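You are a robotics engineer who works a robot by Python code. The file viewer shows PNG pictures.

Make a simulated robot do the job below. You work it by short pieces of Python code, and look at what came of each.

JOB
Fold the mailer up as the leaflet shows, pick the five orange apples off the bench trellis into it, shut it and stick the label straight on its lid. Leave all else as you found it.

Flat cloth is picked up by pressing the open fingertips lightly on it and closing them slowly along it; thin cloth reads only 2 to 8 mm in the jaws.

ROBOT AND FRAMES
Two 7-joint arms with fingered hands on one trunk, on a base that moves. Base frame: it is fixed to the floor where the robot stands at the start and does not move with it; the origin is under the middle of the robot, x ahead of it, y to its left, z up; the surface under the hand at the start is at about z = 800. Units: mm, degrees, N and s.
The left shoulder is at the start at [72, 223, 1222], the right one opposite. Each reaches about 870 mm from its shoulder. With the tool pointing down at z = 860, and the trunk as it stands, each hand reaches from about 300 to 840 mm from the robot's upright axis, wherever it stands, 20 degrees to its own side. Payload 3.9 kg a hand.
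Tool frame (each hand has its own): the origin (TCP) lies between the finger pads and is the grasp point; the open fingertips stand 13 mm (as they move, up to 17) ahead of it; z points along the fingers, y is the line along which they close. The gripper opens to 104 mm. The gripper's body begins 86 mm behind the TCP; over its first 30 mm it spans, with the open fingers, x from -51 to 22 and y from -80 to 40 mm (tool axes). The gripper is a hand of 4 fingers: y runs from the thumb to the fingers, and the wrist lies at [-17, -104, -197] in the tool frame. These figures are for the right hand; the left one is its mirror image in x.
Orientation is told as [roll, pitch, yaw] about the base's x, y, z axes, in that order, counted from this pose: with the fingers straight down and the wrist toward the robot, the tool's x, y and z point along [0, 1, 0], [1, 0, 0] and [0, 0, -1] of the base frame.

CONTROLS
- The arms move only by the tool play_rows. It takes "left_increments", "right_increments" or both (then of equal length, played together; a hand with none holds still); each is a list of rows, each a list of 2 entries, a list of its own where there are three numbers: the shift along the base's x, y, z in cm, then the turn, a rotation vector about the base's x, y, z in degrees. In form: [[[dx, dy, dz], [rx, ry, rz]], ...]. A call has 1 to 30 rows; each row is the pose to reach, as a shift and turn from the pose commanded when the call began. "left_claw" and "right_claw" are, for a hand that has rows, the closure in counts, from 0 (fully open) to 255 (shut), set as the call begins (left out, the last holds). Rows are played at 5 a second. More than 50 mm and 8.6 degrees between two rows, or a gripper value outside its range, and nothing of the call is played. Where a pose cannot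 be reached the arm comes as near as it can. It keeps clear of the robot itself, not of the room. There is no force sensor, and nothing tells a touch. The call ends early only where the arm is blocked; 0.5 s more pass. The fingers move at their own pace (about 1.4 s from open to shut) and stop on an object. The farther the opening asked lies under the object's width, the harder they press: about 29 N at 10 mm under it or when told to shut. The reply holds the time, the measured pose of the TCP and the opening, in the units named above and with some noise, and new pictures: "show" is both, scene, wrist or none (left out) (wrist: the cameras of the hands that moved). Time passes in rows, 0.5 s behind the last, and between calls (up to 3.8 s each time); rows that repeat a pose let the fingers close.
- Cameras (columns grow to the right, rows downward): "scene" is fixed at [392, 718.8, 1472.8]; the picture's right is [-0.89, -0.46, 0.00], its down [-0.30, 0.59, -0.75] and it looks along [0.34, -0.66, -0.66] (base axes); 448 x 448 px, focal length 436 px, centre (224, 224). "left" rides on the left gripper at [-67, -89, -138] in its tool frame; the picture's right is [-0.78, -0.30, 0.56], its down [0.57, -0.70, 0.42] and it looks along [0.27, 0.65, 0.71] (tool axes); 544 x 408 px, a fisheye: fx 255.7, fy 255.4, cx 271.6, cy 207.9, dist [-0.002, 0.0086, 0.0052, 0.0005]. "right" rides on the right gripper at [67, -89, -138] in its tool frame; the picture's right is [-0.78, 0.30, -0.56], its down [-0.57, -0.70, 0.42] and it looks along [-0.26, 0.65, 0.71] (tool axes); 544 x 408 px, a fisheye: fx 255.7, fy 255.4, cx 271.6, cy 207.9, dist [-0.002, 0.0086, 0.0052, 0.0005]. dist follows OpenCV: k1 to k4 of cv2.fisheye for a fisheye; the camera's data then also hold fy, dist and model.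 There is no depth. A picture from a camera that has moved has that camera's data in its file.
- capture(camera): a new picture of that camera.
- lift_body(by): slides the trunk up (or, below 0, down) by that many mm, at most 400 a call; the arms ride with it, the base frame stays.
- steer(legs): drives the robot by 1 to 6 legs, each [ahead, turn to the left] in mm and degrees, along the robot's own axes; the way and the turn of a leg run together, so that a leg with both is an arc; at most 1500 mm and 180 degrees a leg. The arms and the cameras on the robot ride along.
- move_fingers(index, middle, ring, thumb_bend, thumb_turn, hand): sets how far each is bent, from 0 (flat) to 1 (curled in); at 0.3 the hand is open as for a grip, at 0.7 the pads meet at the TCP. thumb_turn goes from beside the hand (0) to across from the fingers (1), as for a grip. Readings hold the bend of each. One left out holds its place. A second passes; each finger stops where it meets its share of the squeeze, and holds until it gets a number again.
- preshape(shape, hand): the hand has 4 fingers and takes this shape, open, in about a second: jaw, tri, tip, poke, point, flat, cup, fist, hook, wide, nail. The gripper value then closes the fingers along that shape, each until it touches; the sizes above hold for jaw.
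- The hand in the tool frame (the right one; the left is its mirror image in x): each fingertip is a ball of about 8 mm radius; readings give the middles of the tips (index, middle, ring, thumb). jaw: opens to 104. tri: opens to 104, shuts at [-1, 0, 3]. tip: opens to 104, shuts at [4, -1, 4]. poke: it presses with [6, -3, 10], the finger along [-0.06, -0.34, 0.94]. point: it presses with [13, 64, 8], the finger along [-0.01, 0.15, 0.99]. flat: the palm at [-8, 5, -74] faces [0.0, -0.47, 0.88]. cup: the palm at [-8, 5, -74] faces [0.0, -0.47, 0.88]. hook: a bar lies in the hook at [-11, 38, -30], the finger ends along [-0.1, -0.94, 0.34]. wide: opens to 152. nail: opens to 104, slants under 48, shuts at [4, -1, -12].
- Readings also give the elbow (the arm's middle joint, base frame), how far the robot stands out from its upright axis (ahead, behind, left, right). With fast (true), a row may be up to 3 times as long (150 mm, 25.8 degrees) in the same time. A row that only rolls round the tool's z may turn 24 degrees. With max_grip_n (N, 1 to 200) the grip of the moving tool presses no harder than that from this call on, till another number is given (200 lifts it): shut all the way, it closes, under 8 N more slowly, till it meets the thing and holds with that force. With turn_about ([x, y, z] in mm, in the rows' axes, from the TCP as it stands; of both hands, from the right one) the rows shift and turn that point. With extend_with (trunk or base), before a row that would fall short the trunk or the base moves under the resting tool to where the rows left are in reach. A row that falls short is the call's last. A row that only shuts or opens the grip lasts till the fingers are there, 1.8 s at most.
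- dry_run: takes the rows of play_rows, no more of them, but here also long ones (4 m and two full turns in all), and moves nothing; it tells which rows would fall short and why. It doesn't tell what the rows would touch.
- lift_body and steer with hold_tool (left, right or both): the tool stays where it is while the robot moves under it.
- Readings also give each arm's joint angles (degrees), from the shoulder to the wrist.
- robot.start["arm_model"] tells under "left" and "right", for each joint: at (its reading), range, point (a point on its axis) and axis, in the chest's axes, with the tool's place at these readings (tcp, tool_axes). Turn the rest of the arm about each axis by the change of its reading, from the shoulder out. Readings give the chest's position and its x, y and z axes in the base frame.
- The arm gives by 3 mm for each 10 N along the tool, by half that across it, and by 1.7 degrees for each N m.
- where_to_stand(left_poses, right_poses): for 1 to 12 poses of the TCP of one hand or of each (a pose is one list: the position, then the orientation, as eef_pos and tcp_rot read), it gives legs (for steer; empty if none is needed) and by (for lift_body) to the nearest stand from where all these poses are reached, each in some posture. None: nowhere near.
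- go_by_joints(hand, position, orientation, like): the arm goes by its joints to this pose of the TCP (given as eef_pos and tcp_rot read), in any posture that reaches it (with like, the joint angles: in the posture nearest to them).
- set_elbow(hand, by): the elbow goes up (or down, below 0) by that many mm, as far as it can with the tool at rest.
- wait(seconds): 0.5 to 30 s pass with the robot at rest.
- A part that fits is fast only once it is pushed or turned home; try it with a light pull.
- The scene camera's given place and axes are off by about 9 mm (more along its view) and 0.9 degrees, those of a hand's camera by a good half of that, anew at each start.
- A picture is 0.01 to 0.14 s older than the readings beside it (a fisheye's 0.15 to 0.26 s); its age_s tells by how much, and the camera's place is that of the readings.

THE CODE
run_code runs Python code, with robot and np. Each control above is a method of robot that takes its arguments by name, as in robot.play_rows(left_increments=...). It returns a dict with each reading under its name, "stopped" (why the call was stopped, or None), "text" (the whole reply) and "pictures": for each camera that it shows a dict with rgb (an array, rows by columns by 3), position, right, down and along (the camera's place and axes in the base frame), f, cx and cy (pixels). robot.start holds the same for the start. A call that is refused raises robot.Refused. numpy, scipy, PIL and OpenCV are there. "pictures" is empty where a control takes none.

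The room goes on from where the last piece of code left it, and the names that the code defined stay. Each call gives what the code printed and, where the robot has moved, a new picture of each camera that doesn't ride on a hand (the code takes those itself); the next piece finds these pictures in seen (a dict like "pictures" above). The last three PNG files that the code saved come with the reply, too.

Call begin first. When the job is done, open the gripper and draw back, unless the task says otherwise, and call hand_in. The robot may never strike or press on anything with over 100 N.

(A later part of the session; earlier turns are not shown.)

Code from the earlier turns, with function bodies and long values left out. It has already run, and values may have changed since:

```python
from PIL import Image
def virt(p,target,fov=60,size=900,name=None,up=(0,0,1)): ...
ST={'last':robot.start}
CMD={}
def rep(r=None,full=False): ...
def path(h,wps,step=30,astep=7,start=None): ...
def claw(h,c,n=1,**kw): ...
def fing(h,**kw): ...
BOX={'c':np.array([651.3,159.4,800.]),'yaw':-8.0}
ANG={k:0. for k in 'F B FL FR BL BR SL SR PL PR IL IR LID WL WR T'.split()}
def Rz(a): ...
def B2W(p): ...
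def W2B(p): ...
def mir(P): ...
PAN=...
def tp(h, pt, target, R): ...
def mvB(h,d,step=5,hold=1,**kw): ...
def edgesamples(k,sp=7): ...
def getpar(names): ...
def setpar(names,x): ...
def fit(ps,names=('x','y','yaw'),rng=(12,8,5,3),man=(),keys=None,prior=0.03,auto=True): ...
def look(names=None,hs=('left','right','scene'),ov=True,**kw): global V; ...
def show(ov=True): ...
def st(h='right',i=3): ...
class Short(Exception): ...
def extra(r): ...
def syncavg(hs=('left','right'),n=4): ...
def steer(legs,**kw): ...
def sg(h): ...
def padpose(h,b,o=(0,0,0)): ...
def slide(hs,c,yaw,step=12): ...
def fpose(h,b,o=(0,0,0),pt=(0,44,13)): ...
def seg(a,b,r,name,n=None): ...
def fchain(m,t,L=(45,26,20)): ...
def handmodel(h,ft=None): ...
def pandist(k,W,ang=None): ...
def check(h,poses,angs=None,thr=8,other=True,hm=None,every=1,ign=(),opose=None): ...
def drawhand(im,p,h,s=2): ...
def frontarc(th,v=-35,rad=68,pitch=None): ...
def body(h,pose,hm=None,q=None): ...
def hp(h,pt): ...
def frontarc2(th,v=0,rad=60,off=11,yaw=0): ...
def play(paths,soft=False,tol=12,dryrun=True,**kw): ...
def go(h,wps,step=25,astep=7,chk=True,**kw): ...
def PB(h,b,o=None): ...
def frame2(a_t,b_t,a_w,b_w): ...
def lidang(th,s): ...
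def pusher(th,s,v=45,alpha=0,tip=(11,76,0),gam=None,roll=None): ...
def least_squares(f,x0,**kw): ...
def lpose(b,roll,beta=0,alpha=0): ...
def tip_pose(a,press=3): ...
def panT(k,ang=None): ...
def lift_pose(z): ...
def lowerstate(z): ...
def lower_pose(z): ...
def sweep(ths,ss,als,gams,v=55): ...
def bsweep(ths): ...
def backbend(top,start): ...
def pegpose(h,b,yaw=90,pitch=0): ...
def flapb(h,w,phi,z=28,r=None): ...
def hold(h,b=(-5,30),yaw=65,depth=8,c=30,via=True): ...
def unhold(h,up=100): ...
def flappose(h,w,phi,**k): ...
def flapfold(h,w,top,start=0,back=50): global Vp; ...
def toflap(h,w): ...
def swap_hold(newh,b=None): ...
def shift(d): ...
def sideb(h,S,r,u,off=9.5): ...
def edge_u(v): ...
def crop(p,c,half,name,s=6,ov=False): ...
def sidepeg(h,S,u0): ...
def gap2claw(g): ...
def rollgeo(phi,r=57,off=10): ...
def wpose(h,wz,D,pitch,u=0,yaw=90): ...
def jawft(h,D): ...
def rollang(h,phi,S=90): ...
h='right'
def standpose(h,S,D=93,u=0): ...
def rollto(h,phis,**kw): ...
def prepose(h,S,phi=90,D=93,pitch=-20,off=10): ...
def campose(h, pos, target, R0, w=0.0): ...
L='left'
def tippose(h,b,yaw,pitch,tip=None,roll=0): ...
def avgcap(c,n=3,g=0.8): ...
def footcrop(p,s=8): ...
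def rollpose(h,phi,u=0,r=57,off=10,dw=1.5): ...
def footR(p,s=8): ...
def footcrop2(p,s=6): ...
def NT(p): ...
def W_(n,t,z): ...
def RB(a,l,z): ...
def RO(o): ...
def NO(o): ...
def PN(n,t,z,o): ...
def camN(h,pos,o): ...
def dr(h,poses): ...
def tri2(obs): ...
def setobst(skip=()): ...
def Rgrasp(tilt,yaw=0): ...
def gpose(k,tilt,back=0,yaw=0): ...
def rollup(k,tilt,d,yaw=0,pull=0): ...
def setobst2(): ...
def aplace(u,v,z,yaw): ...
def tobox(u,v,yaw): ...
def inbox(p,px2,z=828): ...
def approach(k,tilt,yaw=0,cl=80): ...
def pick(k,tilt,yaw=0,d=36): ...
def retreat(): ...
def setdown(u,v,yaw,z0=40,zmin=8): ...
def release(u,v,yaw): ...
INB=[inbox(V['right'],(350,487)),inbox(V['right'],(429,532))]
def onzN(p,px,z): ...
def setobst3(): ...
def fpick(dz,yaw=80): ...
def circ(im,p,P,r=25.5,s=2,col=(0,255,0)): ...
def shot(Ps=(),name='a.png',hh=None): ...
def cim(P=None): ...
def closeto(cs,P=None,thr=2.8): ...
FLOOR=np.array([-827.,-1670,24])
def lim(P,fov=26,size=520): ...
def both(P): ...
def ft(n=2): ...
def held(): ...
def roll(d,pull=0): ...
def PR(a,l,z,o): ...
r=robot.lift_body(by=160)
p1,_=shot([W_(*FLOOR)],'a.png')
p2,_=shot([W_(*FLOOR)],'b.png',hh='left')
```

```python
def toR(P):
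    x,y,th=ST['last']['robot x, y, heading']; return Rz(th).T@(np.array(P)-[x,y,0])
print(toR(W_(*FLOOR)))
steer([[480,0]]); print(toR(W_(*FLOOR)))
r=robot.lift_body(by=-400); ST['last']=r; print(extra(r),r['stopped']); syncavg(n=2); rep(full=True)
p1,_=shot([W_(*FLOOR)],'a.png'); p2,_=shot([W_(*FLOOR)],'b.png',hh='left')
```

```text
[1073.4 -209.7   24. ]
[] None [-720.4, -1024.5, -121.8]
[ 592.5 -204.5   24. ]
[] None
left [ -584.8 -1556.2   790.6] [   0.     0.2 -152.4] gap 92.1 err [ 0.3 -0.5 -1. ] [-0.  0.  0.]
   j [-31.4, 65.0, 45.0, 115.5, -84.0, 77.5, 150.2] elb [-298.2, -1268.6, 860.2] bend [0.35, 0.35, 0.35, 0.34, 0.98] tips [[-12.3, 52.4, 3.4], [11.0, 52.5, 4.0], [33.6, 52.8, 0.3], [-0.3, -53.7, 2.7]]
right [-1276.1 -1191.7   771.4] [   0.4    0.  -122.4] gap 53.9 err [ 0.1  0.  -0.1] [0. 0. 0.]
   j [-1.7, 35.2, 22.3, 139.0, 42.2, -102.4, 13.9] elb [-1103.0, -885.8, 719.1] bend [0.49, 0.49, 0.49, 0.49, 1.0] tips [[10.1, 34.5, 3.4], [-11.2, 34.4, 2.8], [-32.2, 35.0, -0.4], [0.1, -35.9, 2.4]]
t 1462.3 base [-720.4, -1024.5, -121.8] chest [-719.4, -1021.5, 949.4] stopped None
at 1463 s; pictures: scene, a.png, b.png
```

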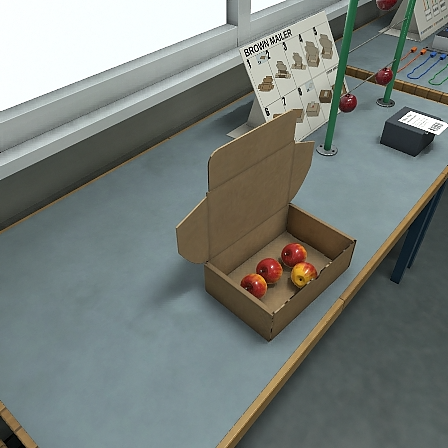

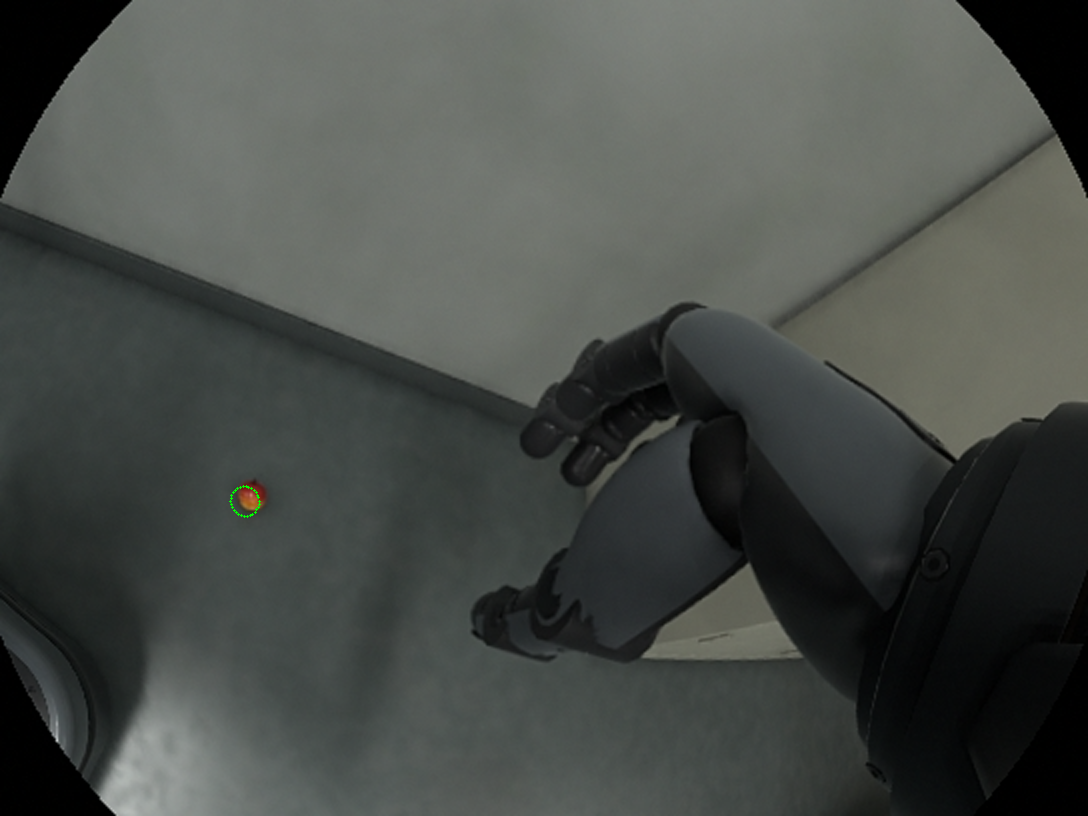

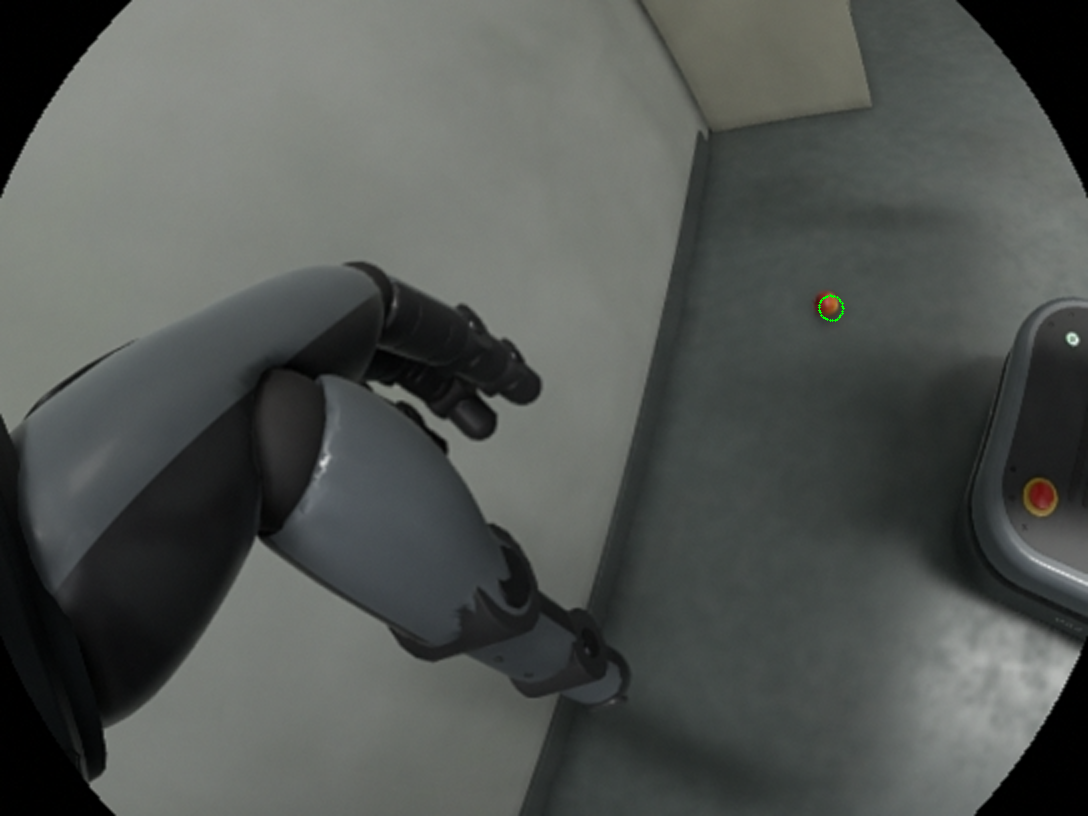

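```python
X,e=tri2([(p1,(251,496)),(p2,(828,305))]); print(X,NT(X),e,toR(X)); XF=X.copy(); XF[2]=24
print('wall',onzN(p2,(660,420),0),onzN(p1,(300,340),0))
r=robot.lift_body(by=-330); ST['last']=r; print(extra(r),r['stopped']); syncavg(n=2); rep()
AC=np.array([-7.,0,-1.5])
def flp(dz,yaw=0): return tp(h,AC,XF+[0,0,dz],RO([0,0,yaw]))
for yw in (0,20):
    w=path(h,[flp(250,yw),flp(100,yw),flp(0,yw)],25,7); print(len(w),dr(h,w[:30]))
```

```text
[-1216.5 -1427.     24.8] [ -835.1 -1678.9    24.8] [2.7, 2.7] [ 603.5 -209.5   24.8]
wall [ -570.7 -2025.5     0. ] [ -827.8 -2042.     -0. ]
[] None
left [ -584.9 -1556.9   461.9] [   0.     0.2 -152.4] gap 92.1 err [ 0.   0.  -0.1] [-0.  0.  0.]
right [-1278.  -1193.3   439.9] [   0.4    0.  -122.4] gap 53.9 err [ 0.   0.  -0.1] [0. 0. 0.]
t 1468.9 base [-720.4, -1024.5, -121.8] chest [-719.0, -1022.3, 619.7] stopped None
22 ok
22 ok
at 1469 s; pictures: scene
```

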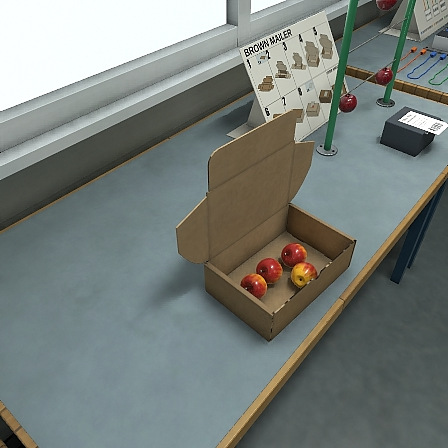

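```python
claw(h,90,2); yw=10
go(h,[flp(250,yw),flp(130,yw)],step=25,chk=False); q1=avgcap(h,2)
go(h,[flp(60,yw)],step=15,chk=False); q2=avgcap(h,2); q3=avgcap(L,2)
ims=[]
for p in (q1,q2,q3):
    v=virt(p,XF,30 if p is not q3 else 12,560); im=v['rgb'].copy(); circ(im,v,XF,r=25,s=1); ims.append(np.clip(im*1.4,0,255).astype(np.uint8))
Image.fromarray(np.hstack(ims)).save('a.png'); rep(full=True)
```

```text
left [ -585.6 -1555.5   461.9] [   0.     0.2 -152.4] gap 92.1 err [-0.7  1.4 -0.1] [-0.  0.  0.]
   j [-31.5, 64.7, 44.9, 115.6, -84.2, 77.5, 150.0] elb [-299.5, -1266.0, 534.2] bend [0.35, 0.35, 0.35, 0.34, 0.98] tips [[-12.3, 52.4, 3.4], [11.0, 52.5, 4.0], [33.6, 52.8, 0.3], [-0.3, -53.7, 2.7]]
right [-1207.7 -1426.8    82.2] [  -0.2    0.  -111.8] gap 65.5 err [ 2.3  2.8 -0.3] [ 0.1  0.2 -0. ]
   j [13.5, 18.2, -25.7, 75.0, 11.5, -44.0, 18.0] elb [-1063.1, -1007.7, 356.5] bend [0.45, 0.44, 0.44, 0.45, 1.0] tips [[11.3, 41.5, 3.5], [-10.7, 41.6, 3.8], [-32.4, 42.0, -0.1], [-0.1, -43.3, 3.0]]
t 1476.6 base [-720.4, -1024.5, -121.8] chest [-719.0, -1022.4, 619.7] stopped None
at 1477 s; pictures: scene, a.png
```

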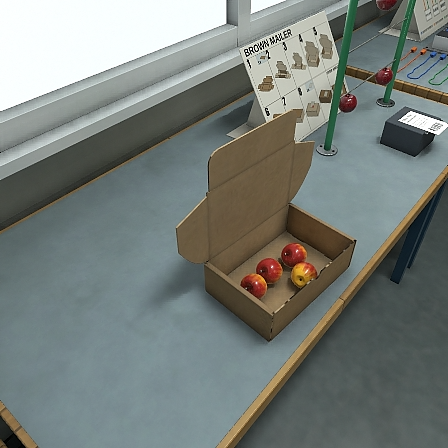

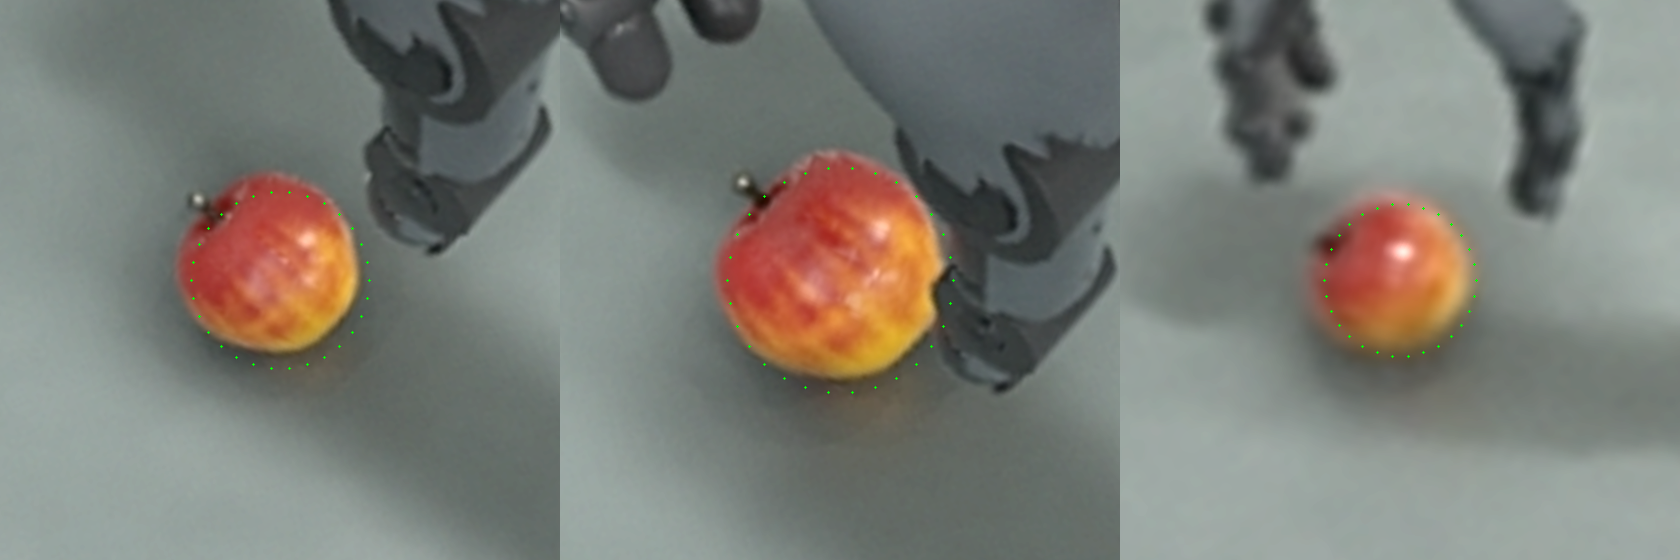

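```python
vs=[virt(p,XF,30 if p is not q3 else 12,560) for p in (q1,q2,q3)]
def tri1(obs): return tri2([(p,(np.array(px,float)+0.5)*2-0.5) for p,px in obs])
C,e=tri1([(vs[0],(268,263)),(vs[1],(829-560,265)),(vs[2],(1390-1120,276))]); print(C,toR(C),e)
K,e=tri1([(vs[0],(197,201)),(vs[1],(742-560,183)),(vs[2],(1322-1120,243))]); print(K,toR(K),e)
d=toR(K)-toR(C); print(d,np.degrees(np.arctan2(d[1],d[0])))
```

```text
[-1218.7 -1431.2    24.5] [ 608.2 -209.2   24.5] [1.3, 0.3, 1.0]
[-1220.3 -1453.7    38.7] [ 628.2 -198.7   38.7] [1.8, 0.2, 1.6]
[20.  10.5 14.2] 27.725837492806036
at 1477 s; pictures: none, as the robot has not moved
```

```python
XF=C.copy(); XF[2]=24.5; yw=-58; AC=np.array([-5.,0,-2.5])
go(h,[flp(70,yw),flp(55,yw)],step=15,astep=7,chk=False)
rs=[robot.wait(seconds=0.5) for i in range(3)]; eo=np.mean([r['right_eef_pos'] for r in rs],0)-CMD[h][0]; print(eo)
g=flp(0,yw); go(h,[(g[0]-eo,g[1])],step=8,chk=False); rep()
ims=[cim(XF)]
play({h:[CMD[h]]},max_grip_n=4)
fing(h,index=0.50,middle=0.48,thumb_bend=0.48,ring=0.55); ft(1); ims.append(cim(XF))
Image.fromarray(np.clip(np.hstack(ims)*1.3,0,255).astype(np.uint8)).save('a.png')
```

```text
[-0.   0.9  0.7]
left [ -585.5 -1555.5   461.8] [   0.     0.2 -152.4] gap 92.1 err [-0.6  1.4 -0.1] [-0.  0.  0.]
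right [-1218.7 -1435.7    21.4] [  -0.1    0.1 -179.6] gap 65.5 err [-0.   1.3  0.1] [ 0.1 -0.1  0.2]
t 1482.4 base [-720.4, -1024.5, -121.8] chest [-718.6, -1022.6, 617.9] stopped None
t 1484.9 gap 57.4 [[10.0, 34.3, 4.3], [-10.1, 37.4, 3.7], [-31.7, 30.8, 0.0], [0.6, -38.5, 3.3]] [0.5, 0.48, 0.52, 0.49, 0.99]
at 1485 s; pictures: scene, a.png
```

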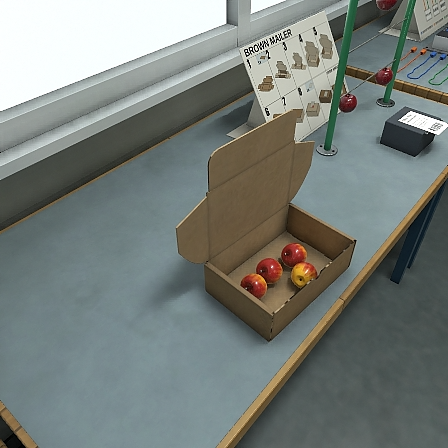

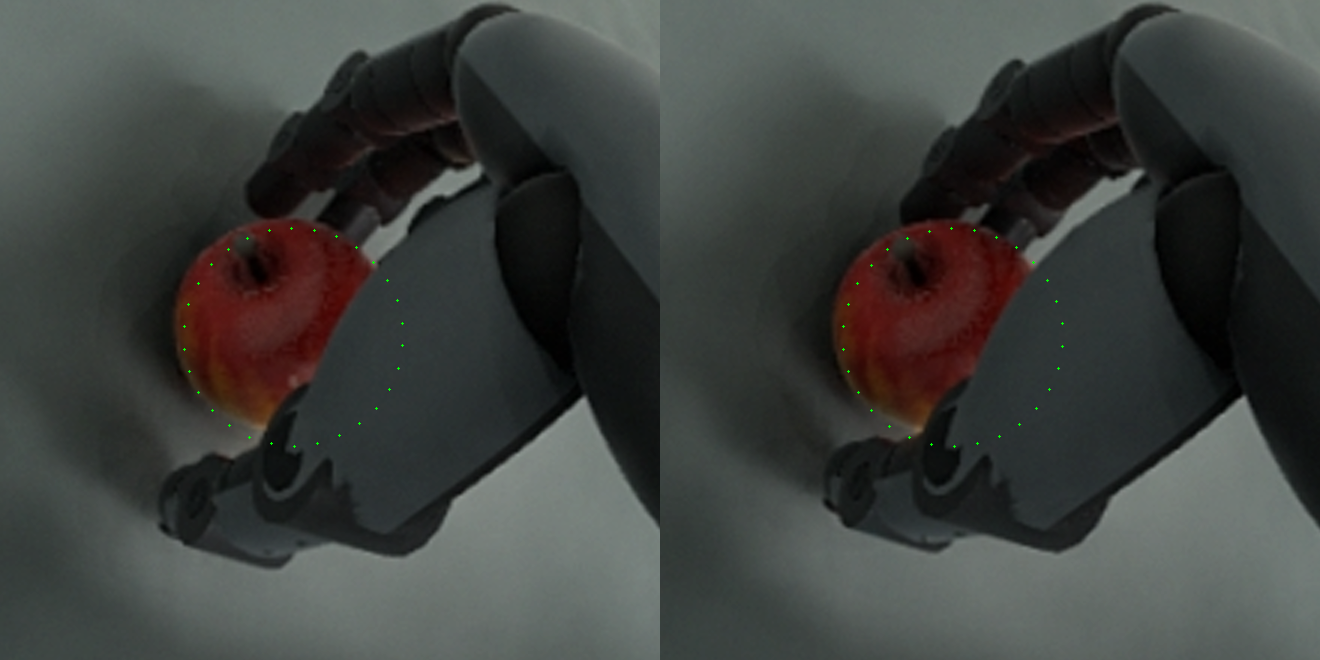

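```python
mvB; go(h,[(CMD[h][0]+CMD[h][1]@[1.5,1,0],CMD[h][1])],chk=False)
play({h:[CMD[h]]},max_grip_n=2)
fing(h,index=0.60,middle=0.58,thumb_bend=0.58,ring=0.66); ft(1)
fing(h,index=0.60,middle=0.58,thumb_bend=0.58,ring=0.66); ft(2); ims=[cim(XF)]
play({h:[CMD[h]]},max_grip_n=5)
fing(h,index=0.60,middle=0.58,thumb_bend=0.58,ring=0.66); ft(2)
go(h,[(CMD[h][0]+[0,0,15],CMD[h][1])],step=4,chk=False); ft(2); ims.append(cim(held()))
robot.wait(seconds=4); ft(1); ims.append(cim(held()))
Image.fromarray(np.clip(np.hstack(ims)*1.3,0,255).astype(np.uint8)).save('a.png')
```

```text
t 1488.2 gap 46.0 [[9.5, 33.4, 4.2], [-10.5, 33.5, 4.1], [-32.3, 24.5, 0.3], [1.7, -27.5, 2.5]] [0.51, 0.5, 0.58, 0.55, 0.99]
t 1490.1 gap 45.3 [[9.5, 33.4, 4.2], [-10.5, 33.5, 4.1], [-31.0, 22.0, -0.5], [2.3, -26.2, 2.8]] [0.51, 0.5, 0.6, 0.56, 0.99]
t 1492.8 gap 46.0 [[9.6, 31.6, 3.7], [-11.6, 33.2, 5.1], [-30.9, 19.0, 0.6], [1.6, -27.7, 3.7]] [0.51, 0.5, 0.62, 0.57, 0.99]
t 1494.9 gap 46.1 [[9.6, 31.6, 3.7], [-11.6, 33.2, 5.1], [-30.9, 19.0, 0.6], [2.7, -28.1, 4.9]] [0.51, 0.5, 0.62, 0.57, 0.99]
t 1500.0 gap 46.1 [[9.6, 31.6, 3.7], [-11.6, 33.2, 5.1], [-30.9, 19.0, 0.6], [2.7, -28.1, 4.9]] [0.51, 0.5, 0.62, 0.57, 0.99]
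at 1500 s; pictures: scene, a.png
```

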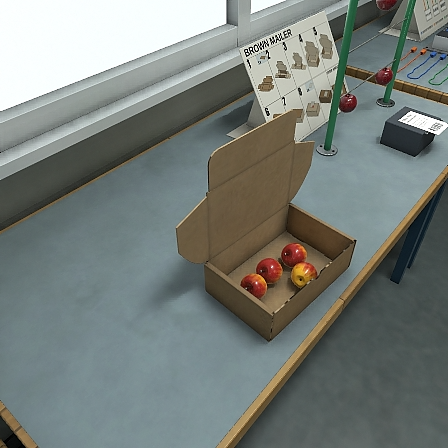

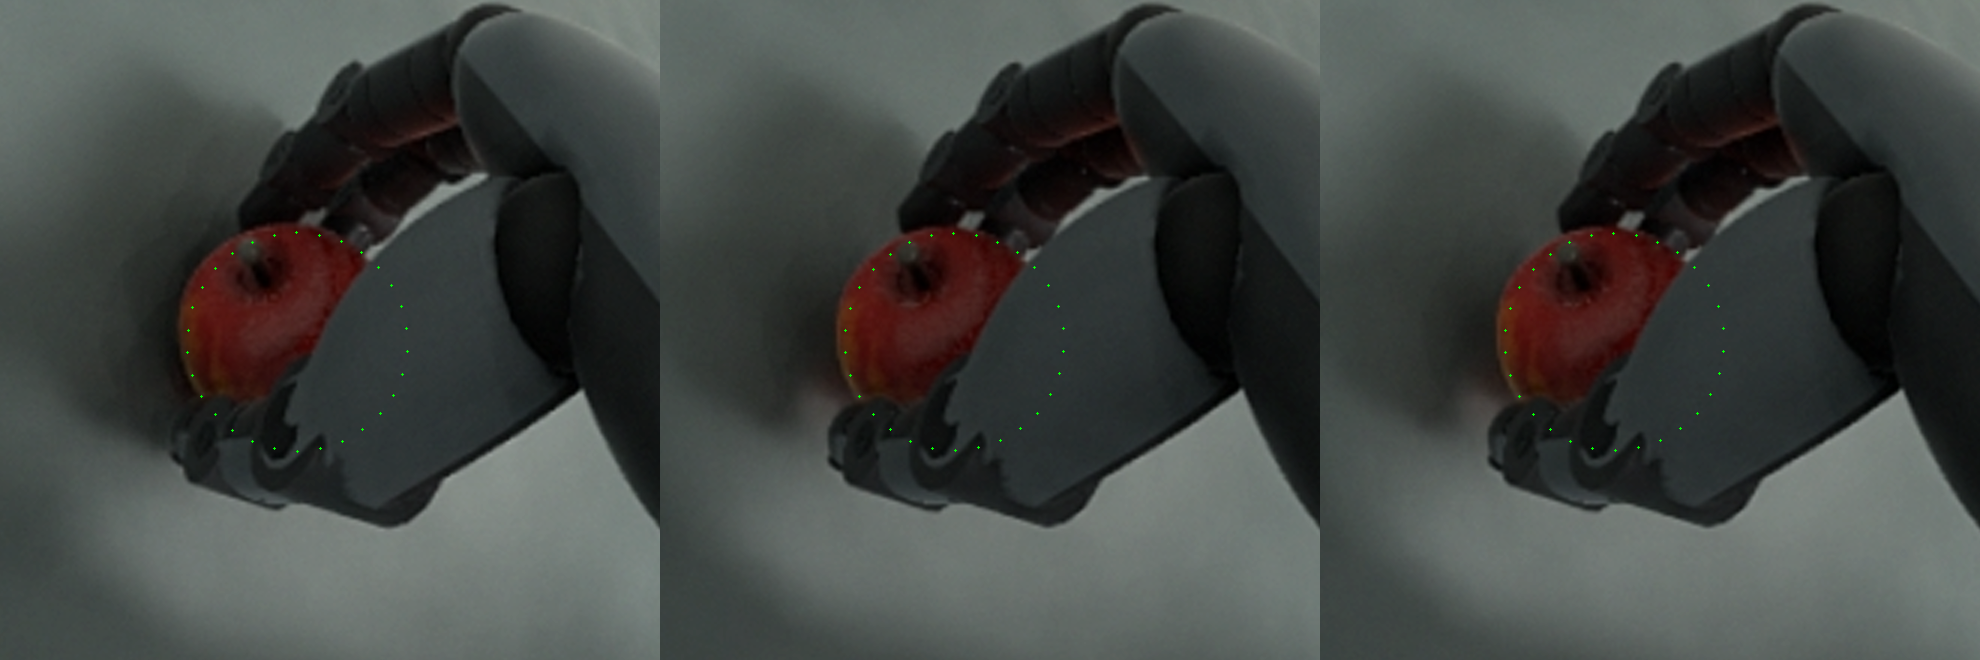

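```python
fing(h,thumb_bend=0.61); ft(1)
p0,R0_=CMD[h]
w=[(p0+d,R0_) for d in ([20,0,10],[-10,0,0],[0,20,15],[0,-10,0],[0,0,30],[0,0,0],[0,0,30],[0,0,0],[0,0,0])]
play({h:w}); ft(2); ims=[cim(held())]
go(h,[PR(580,-230,200,[0,0,-30]),PR(470,-330,430,[0,0,10])],step=20,astep=4,chk=False); ft(1); ims.append(cim(held()))
Image.fromarray(np.clip(np.hstack(ims)*1.3,0,255).astype(np.uint8)).save('a.png')
```

```text
t 1501.8 gap 44.7 [[9.9, 33.3, 3.9], [-10.7, 34.6, 5.7], [-30.9, 19.0, 0.6], [3.6, -25.9, 4.9]] [0.5, 0.49, 0.61, 0.61, 0.98]
t 1504.9 gap 44.7 [[9.9, 33.3, 3.9], [-10.7, 34.6, 5.7], [-30.9, 19.0, 0.6], [3.6, -25.9, 4.9]] [0.5, 0.49, 0.61, 0.61, 0.98]
t 1511.1 gap 44.2 [[9.9, 33.3, 3.9], [-10.7, 34.6, 5.7], [-30.9, 19.0, 0.6], [3.6, -25.9, 4.9]] [0.5, 0.49, 0.61, 0.62, 0.98]
at 1512 s; pictures: scene, a.png
```

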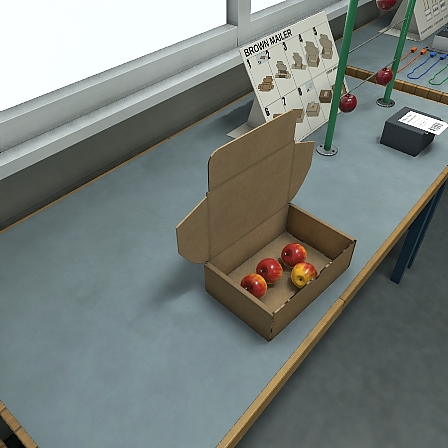

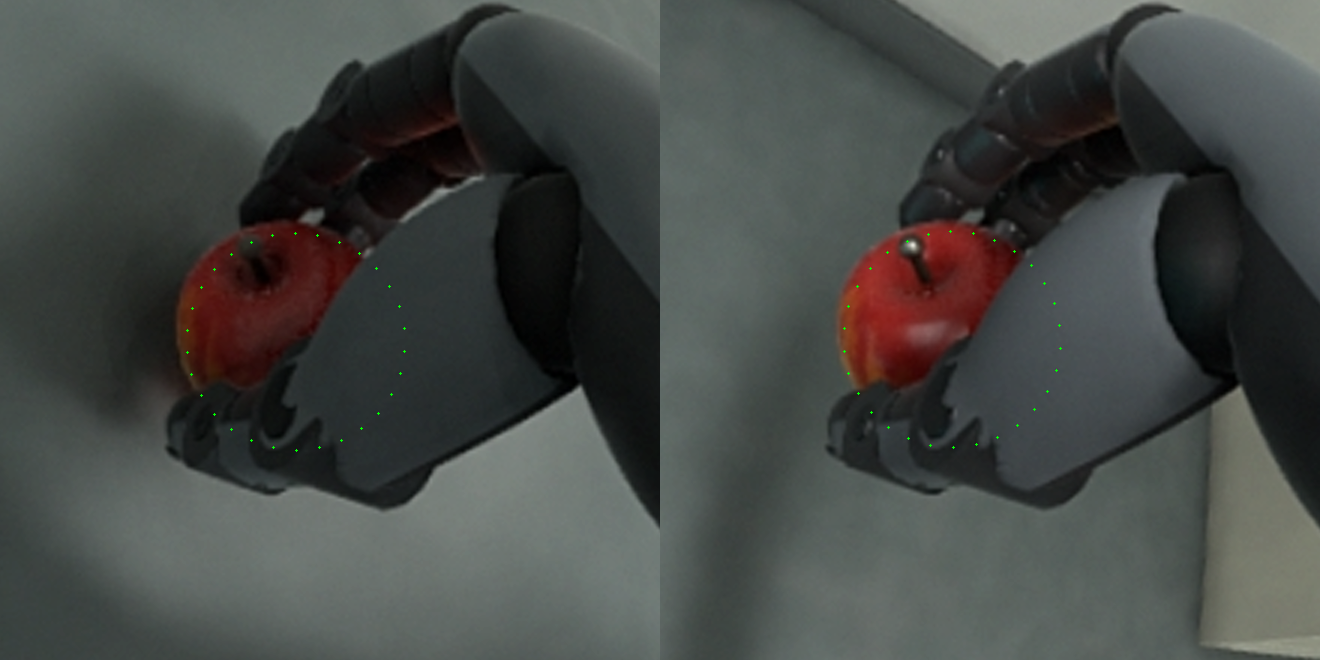

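```python
for b in (400,200):
    r=robot.lift_body(by=b); ST['last']=r; print(extra(r),r['stopped'])
syncavg(n=2); ft(1)
steer([[0,-168]]); rep(); ft(1)
p1,_=shot([],'a.png'); p2,_=shot([],'b.png',hh='left')
```

```text
[] None
[] None
t 1521.7 gap 44.2 [[9.9, 33.3, 3.9], [-10.7, 34.6, 5.7], [-30.9, 19.0, 0.6], [3.6, -25.9, 4.9]] [0.5, 0.49, 0.61, 0.62, 0.98]
[] None [-721.1, -1024.0, 70.8]
left [-966.  -531.9 1060.3] [ 0.   0.2 40.3] gap 92.1 err [-0.1 -0.1 -0.5] [-0. -0.  0.]
right [-253.3 -686.1 1030.2] [-0.2 -0.2 80.7] gap 44.0 err [-0.2 -0.6 -0.2] [-0.   0.   0.1]
t 1529.8 base [-721.1, -1024.0, 70.9] chest [-718.2, -1022.5, 1215.9] stopped None
t 1530.3 gap 44.0 [[9.9, 33.3, 3.9], [-10.7, 34.6, 5.7], [-30.9, 19.0, 0.6], [3.8, -26.0, 4.7]] [0.5, 0.49, 0.61, 0.62, 0.98]
at 1531 s; pictures: scene, a.png, b.png
```

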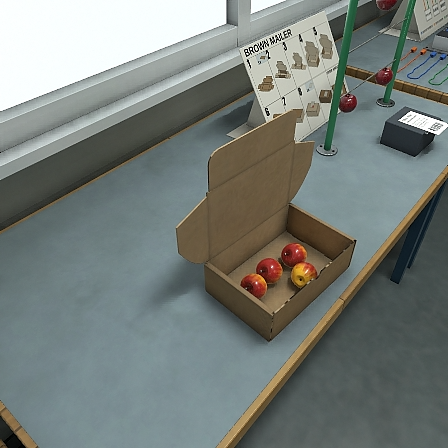

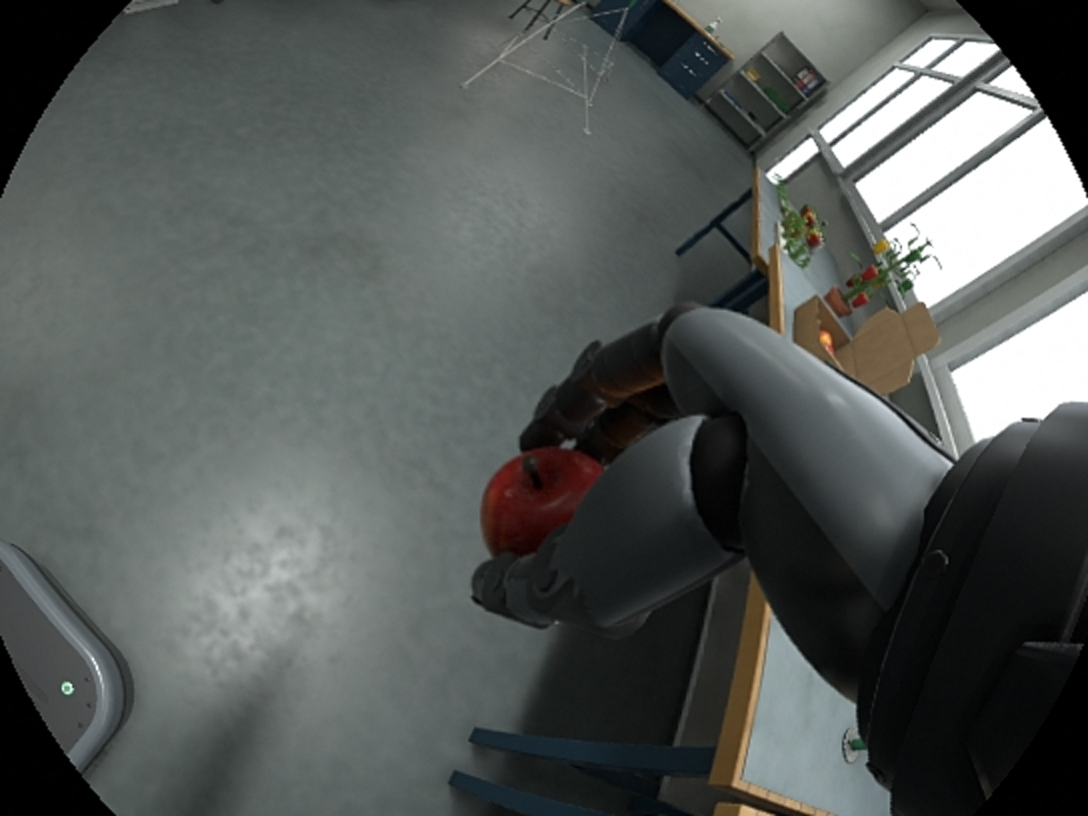

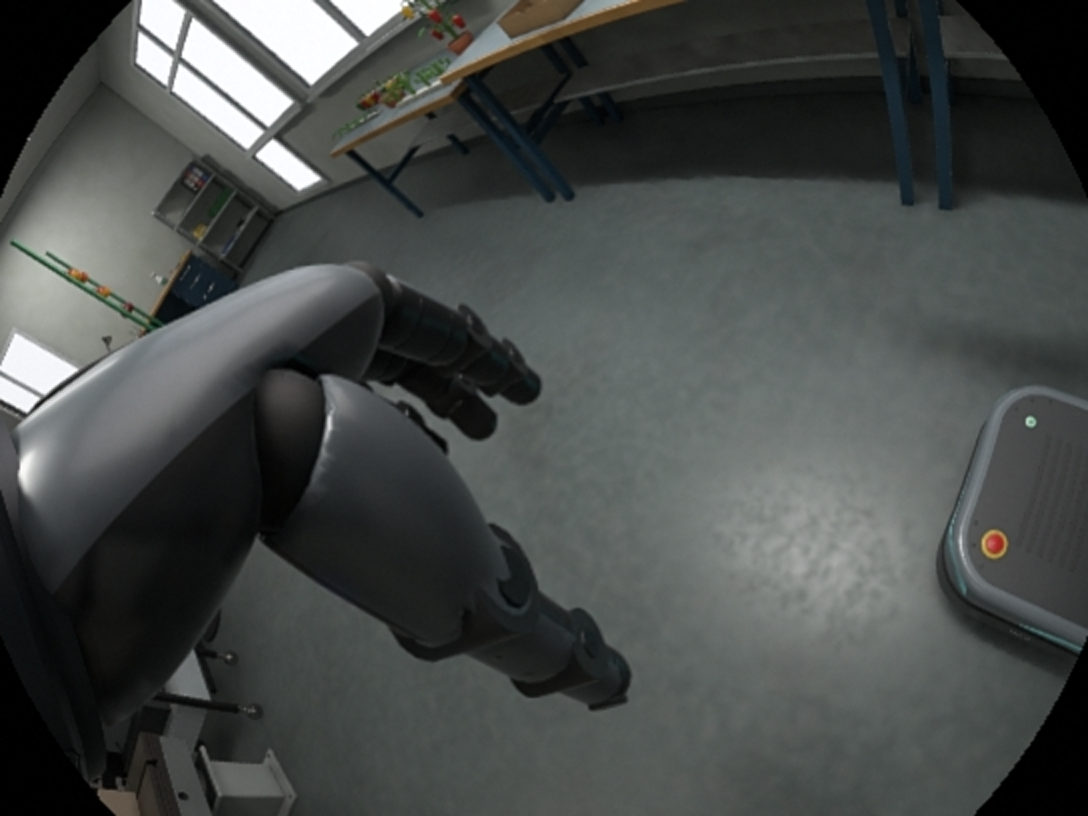

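```python
print(onzN(p1,(463,87),0),onzN(p1,(587,131),0),onzN(p2,(295,795),0),onzN(p2,(255,715),0))
def goto(P,final=None):
    x,y,th=ST['last']['robot x, y, heading']; d=np.array(P[:2])-[x,y]; a=(np.degrees(np.arctan2(d[1],d[0]))-th+180)%360-180
    return round(float(a),1),round(float(np.linalg.norm(d)))
T1=B2W([-800,0,0]); print(T1,goto(T1))
a,d=goto(T1); steer([[0,a],[min(d,1500),0]]); ft(1)
x,y,th=ST['last']['robot x, y, heading']; print(W2B(np.array([x,y,800])))
```

```text
[-1110.7  1797.1     0. ] [-482.9 2521.3    0. ] [-2374.8   525.      0. ] [-2361.3  1036.1     0. ]
[-205.1  400.5  800. ] (-0.7, 1515)
[] None [-204.6, 408.8, 70.5]
t 1540.6 gap 44.0 [[9.9, 33.3, 3.9], [-10.7, 34.6, 5.7], [-30.9, 19.0, 0.6], [3.8, -26.0, 4.7]] [0.5, 0.49, 0.61, 0.62, 0.98]
[-802.1    7.7    0. ]
at 1541 s; pictures: scene
```

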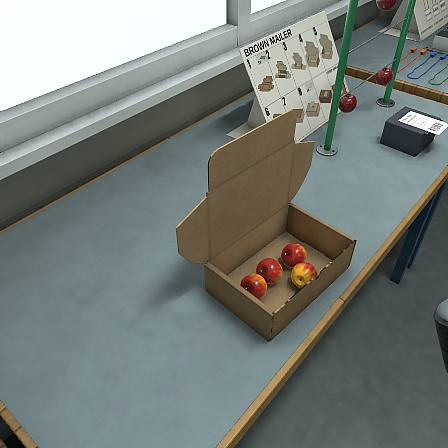

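```python
th=ST['last']['robot x, y, heading'][2]
steer([[0,-18.6-th],[280,0]]); ft(1); rep()
x,y,th=ST['last']['robot x, y, heading']; print(W2B(np.array([x,y,800])),th)
setobst2(); AC=np.array([-3.,3,-1.5])
go(h,[aplace(-60,-160,190,40),aplace(-45,-20,160,70)],step=16,astep=4); ft(1)
look(hs=('left','right','scene'))
```

```text
[] None [67.4, 319.5, -18.4]
t 1548.3 gap 44.0 [[9.9, 33.3, 3.9], [-10.7, 34.6, 5.7], [-30.9, 19.0, 0.6], [3.8, -26.0, 4.7]] [0.5, 0.49, 0.62, 0.62, 0.98]
left [ 551.5  575.7 1061.6] [  0.    0.1 -48.7] gap 92.1 err [-0.2  0.2  0.1] [ 0.  -0.   0.1]
right [ 409.  -139.9 1030. ] [-0.2 -0.2 -8.3] gap 44.0 err [-0.2  0.   0.2] [-0.  0. -0.]
t 1548.3 base [67.3, 319.6, -18.4] chest [64.9, 320.7, 1215.4] stopped None
[-516.     9.1    0. ] -18.4
check right 20 {} q [ 29.  40. -35. 127.  60. -78.  -5.]
t 1553.4 gap 43.5 [[9.9, 33.3, 3.9], [-10.7, 34.6, 5.7], [-30.9, 19.0, 0.6], [3.8, -26.0, 4.7]] [0.5, 0.49, 0.62, 0.62, 0.98]
at 1554 s; pictures: scene, left.png, right.png, scene.png
```

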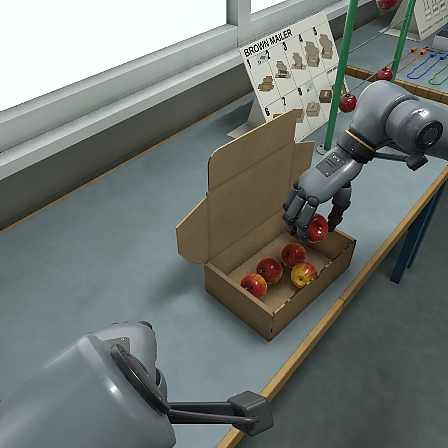

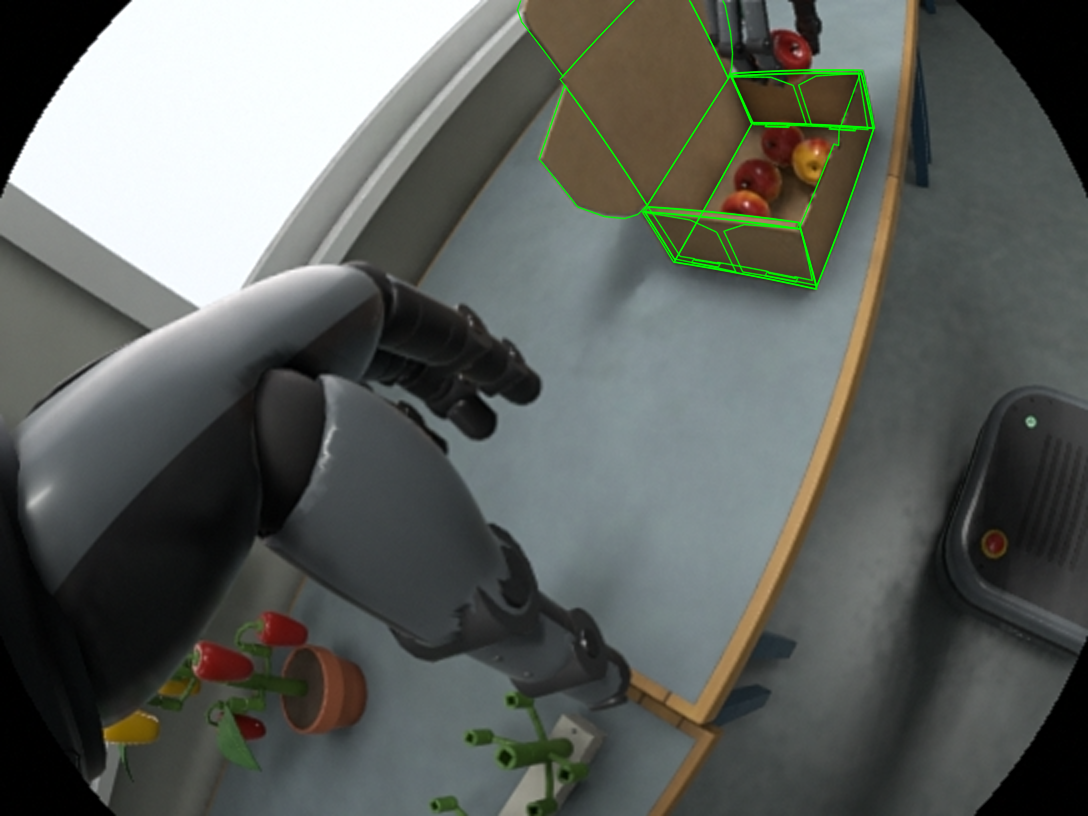

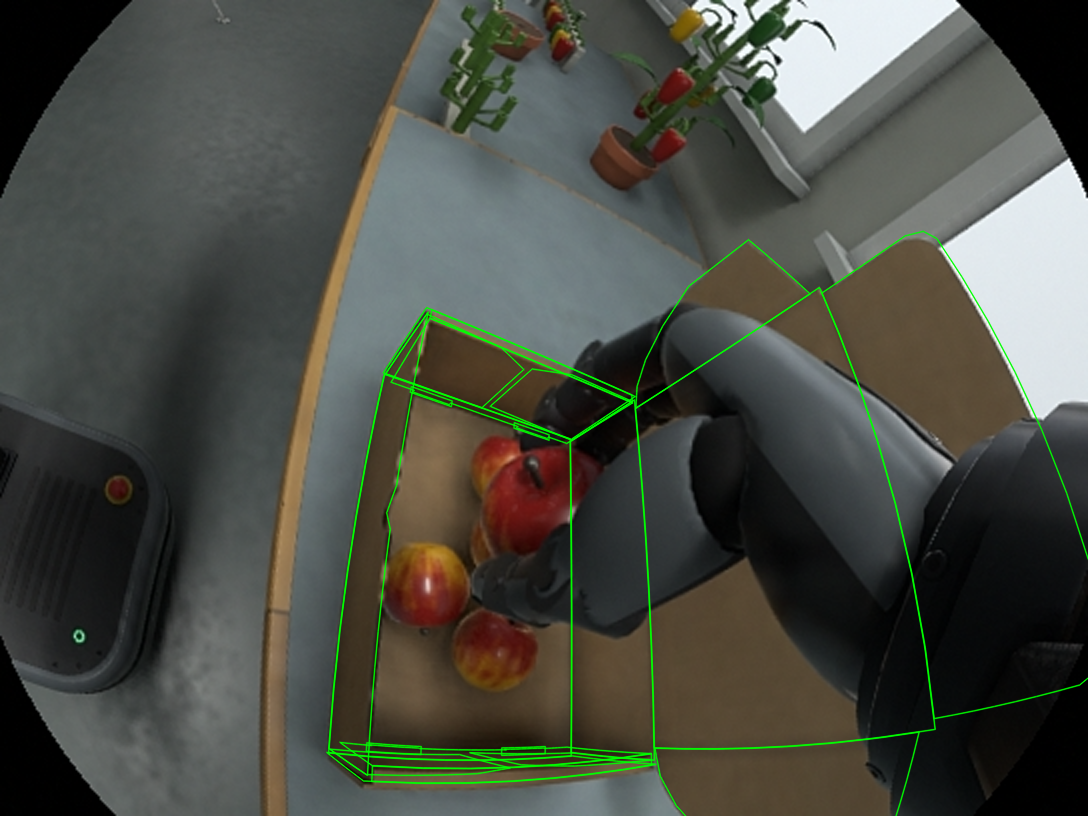

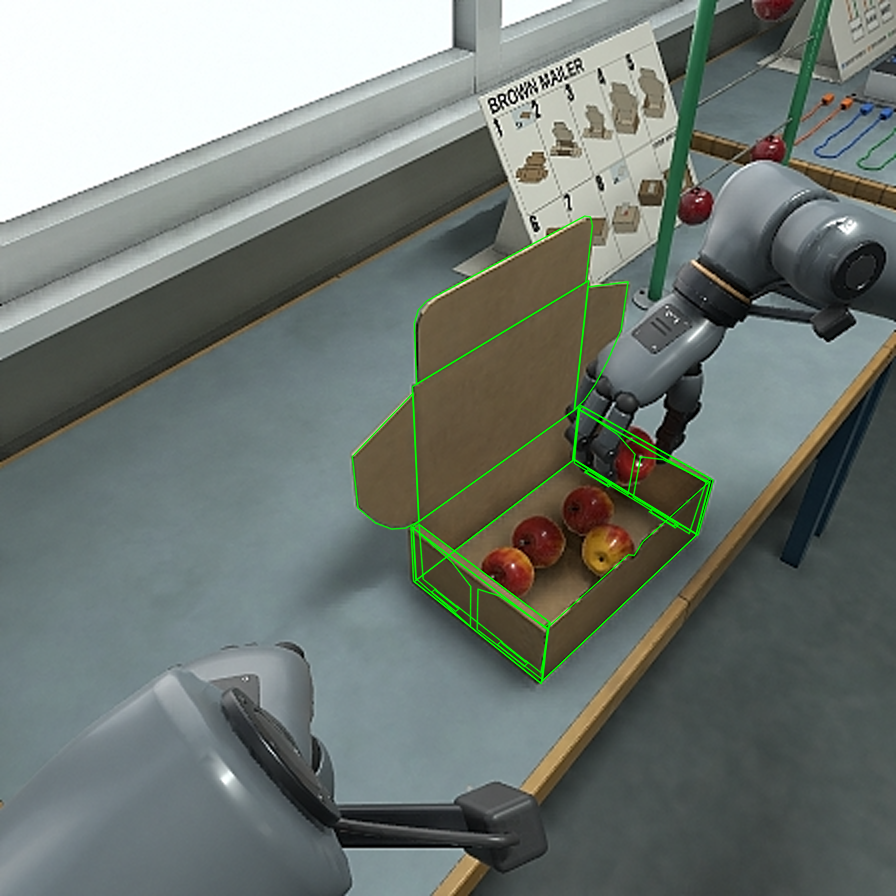

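```python
u0,v0,yw=-38,43,92
check(h,[aplace(u0,v0,70,yw),aplace(u0,v0,27,yw)])
go(h,[aplace(u0,v0,110,yw),aplace(u0,v0,70,yw)],step=12,astep=4,chk=False)
go(h,[aplace(u0,v0,45,yw),aplace(u0,v0,27.5,yw)],step=4,chk=False); rep(); ft(1)
claw(h,128,3,max_grip_n=5); claw(h,116,2)
mvB(h,[0,0,55],step=8,hold=0); go(h,[aplace(-25,-10,165,60)],step=20)
INB.append(np.array([u0,v0,28.]))
pr,_=shot([B2W(b) for b in INB],'a.png')
```

```text
check right 2 {'inbox/ringtip': (11.7, 0), 'inbox/thumbtip': (18.6, 0), 'inbox/ring3': (-12.9, 1), 'inbox/thumb1': (-3.0, 1)} q [ 34.  30. -49. 103.  66. -67. -35.]
left [ 552.7  575.4 1061. ] [  0.    0.1 -48.7] gap 92.1 err [ 1.  -0.1 -0.5] [ 0.  -0.   0.1]
right [527.1 198.4 826.6] [-0.1 -0.1 73.3] gap 43.5 err [-0.7 -0.6  0.6] [ 0.1 -0.1 -0.3]
t 1559.5 base [67.3, 319.6, -18.4] chest [64.0, 321.4, 1214.8] stopped None
t 1560.0 gap 43.5 [[9.9, 33.3, 3.9], [-10.7, 34.6, 5.7], [-30.9, 19.0, 0.6], [3.8, -26.0, 4.7]] [0.5, 0.49, 0.62, 0.62, 0.98]
check right 5 {} q [ 31.  38. -37. 125.  53. -78.   5.]
at 1566 s; pictures: scene, a.png
```

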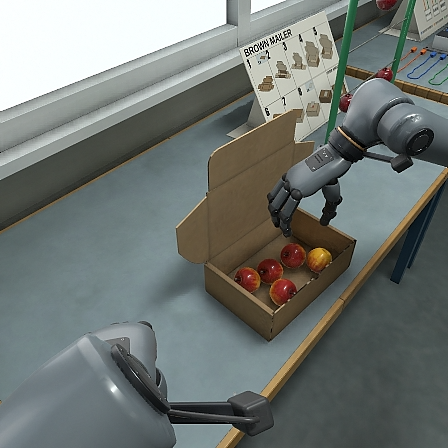

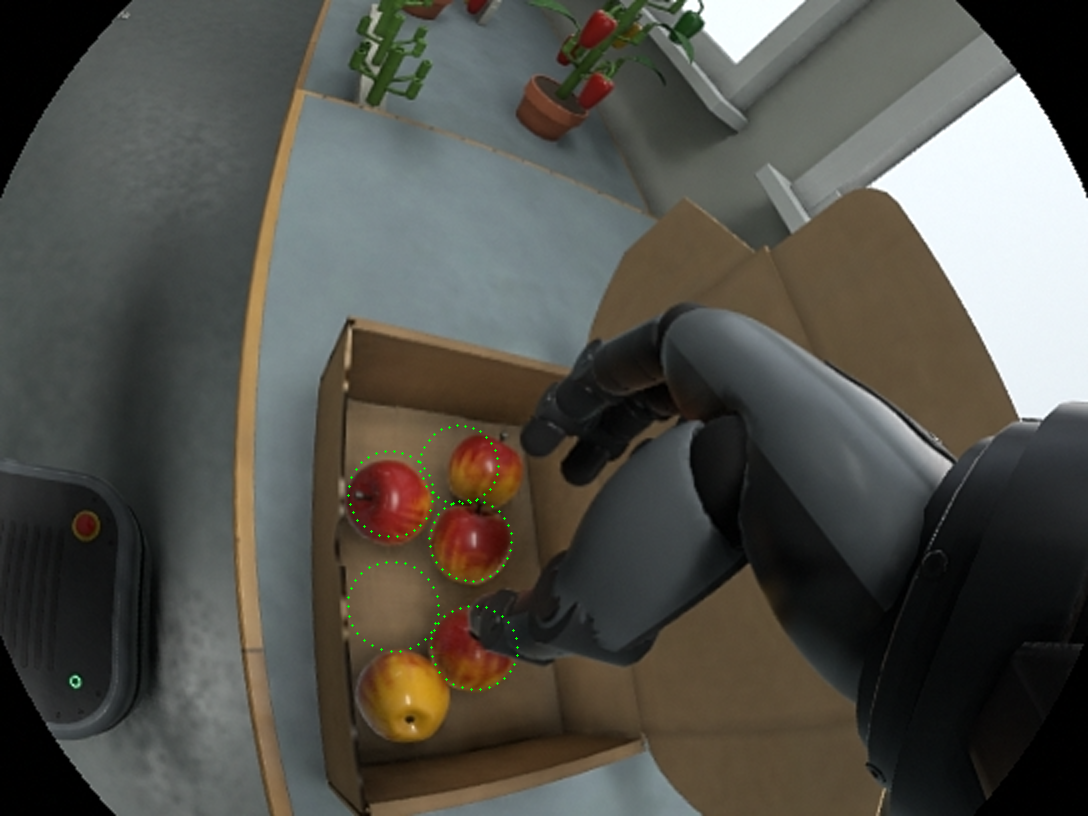

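```python
INB[:]=[inbox(pr,px) for px in [(486,470),(471,542),(474,650),(403,696),(389,501)]]; print(INB)
for kk in ('B','LID','WR','WL','T','F','SR','PR','IR'): print(kk,PAN[kk])
print(ANG,BOX)
```

```text
[array([29.5, 65.4, 28. ]), array([13.5, 15.5, 28. ]), array([  7.9, -51.7,  28. ]), array([-38.8, -75. ,  28. ]), array([-39.2,  38.4,  28. ])]
B ('base', (81.5, 0), (0, -1), [(81.5, 122.5), (159.5, 122.5), (159.5, -122.5), (81.5, -122.5)])
LID ('B', (159.5, 0), (0, -1), [(159.5, 115), (318, 115), (318, -115), (159.5, -115)])
WR ('LID', (0, -115), (-1, 0), [(160, -115), (164, -132), (176, -149), (198, -167), (229, -184), (287, -184), (311, -115)])
WL ('LID', (0, 115), (1, 0), [(160, 115), (164, 132), (176, 149), (198, 167), (229, 184), (287, 184), (311, 115)])
T ('LID', (318, 0), (0, -1), [(318, 110.5), (377, 110.5), (387, 106), (391, 97), (391, -97), (387, -106), (377, -110.5), (318, -110.5)])
F ('base', (-81.5, 0), (0, 1), [(-81.5, 122.5), (-160, 122.5), (-160, 11), (-150, 0), (-160, -11), (-160, -122.5), (-81.5, -122.5)])
SR ('base', (0, -125), (-1, 0), [(-82.5, -125), (-82.5, -204), (82.5, -204), (82.5, -125)])
PR ('SR', (0, -204), (-1, 0), [(-79, -204), (-79, -211), (79, -211), (79, -204)])
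IR ('PR', (0, -211), (-1, 0), [(-79, -211), (-76, -287.5), (-58, -287.5), (-58, -290), (-29, -290), (-29, -287.5), (29, -287.5), (29, -290), (58, -290), (58, -287.5), (76, -287.5), (79, -211)])
{'F': 90.5, 'B': 89.32720024413992, 'FL': 89, 'FR': 91, 'BL': 87, 'BR': 92.09133823973343, 'SL': 90, 'SR': 90, 'PL': 90, 'PR': 90, 'IL': 90, 'IR': 90, 'LID': 0.14744094776350566, 'WL': 1.5862585944152678, 'WR': 0.0, 'T': 0.5, 'tilt': 0, 'z': 0, 'roll': 0} {'c': array([554.1, 148.2, 800. ]), 'yaw': -18.381331610392472}
at 1566 s; pictures: none, as the robot has not moved
```

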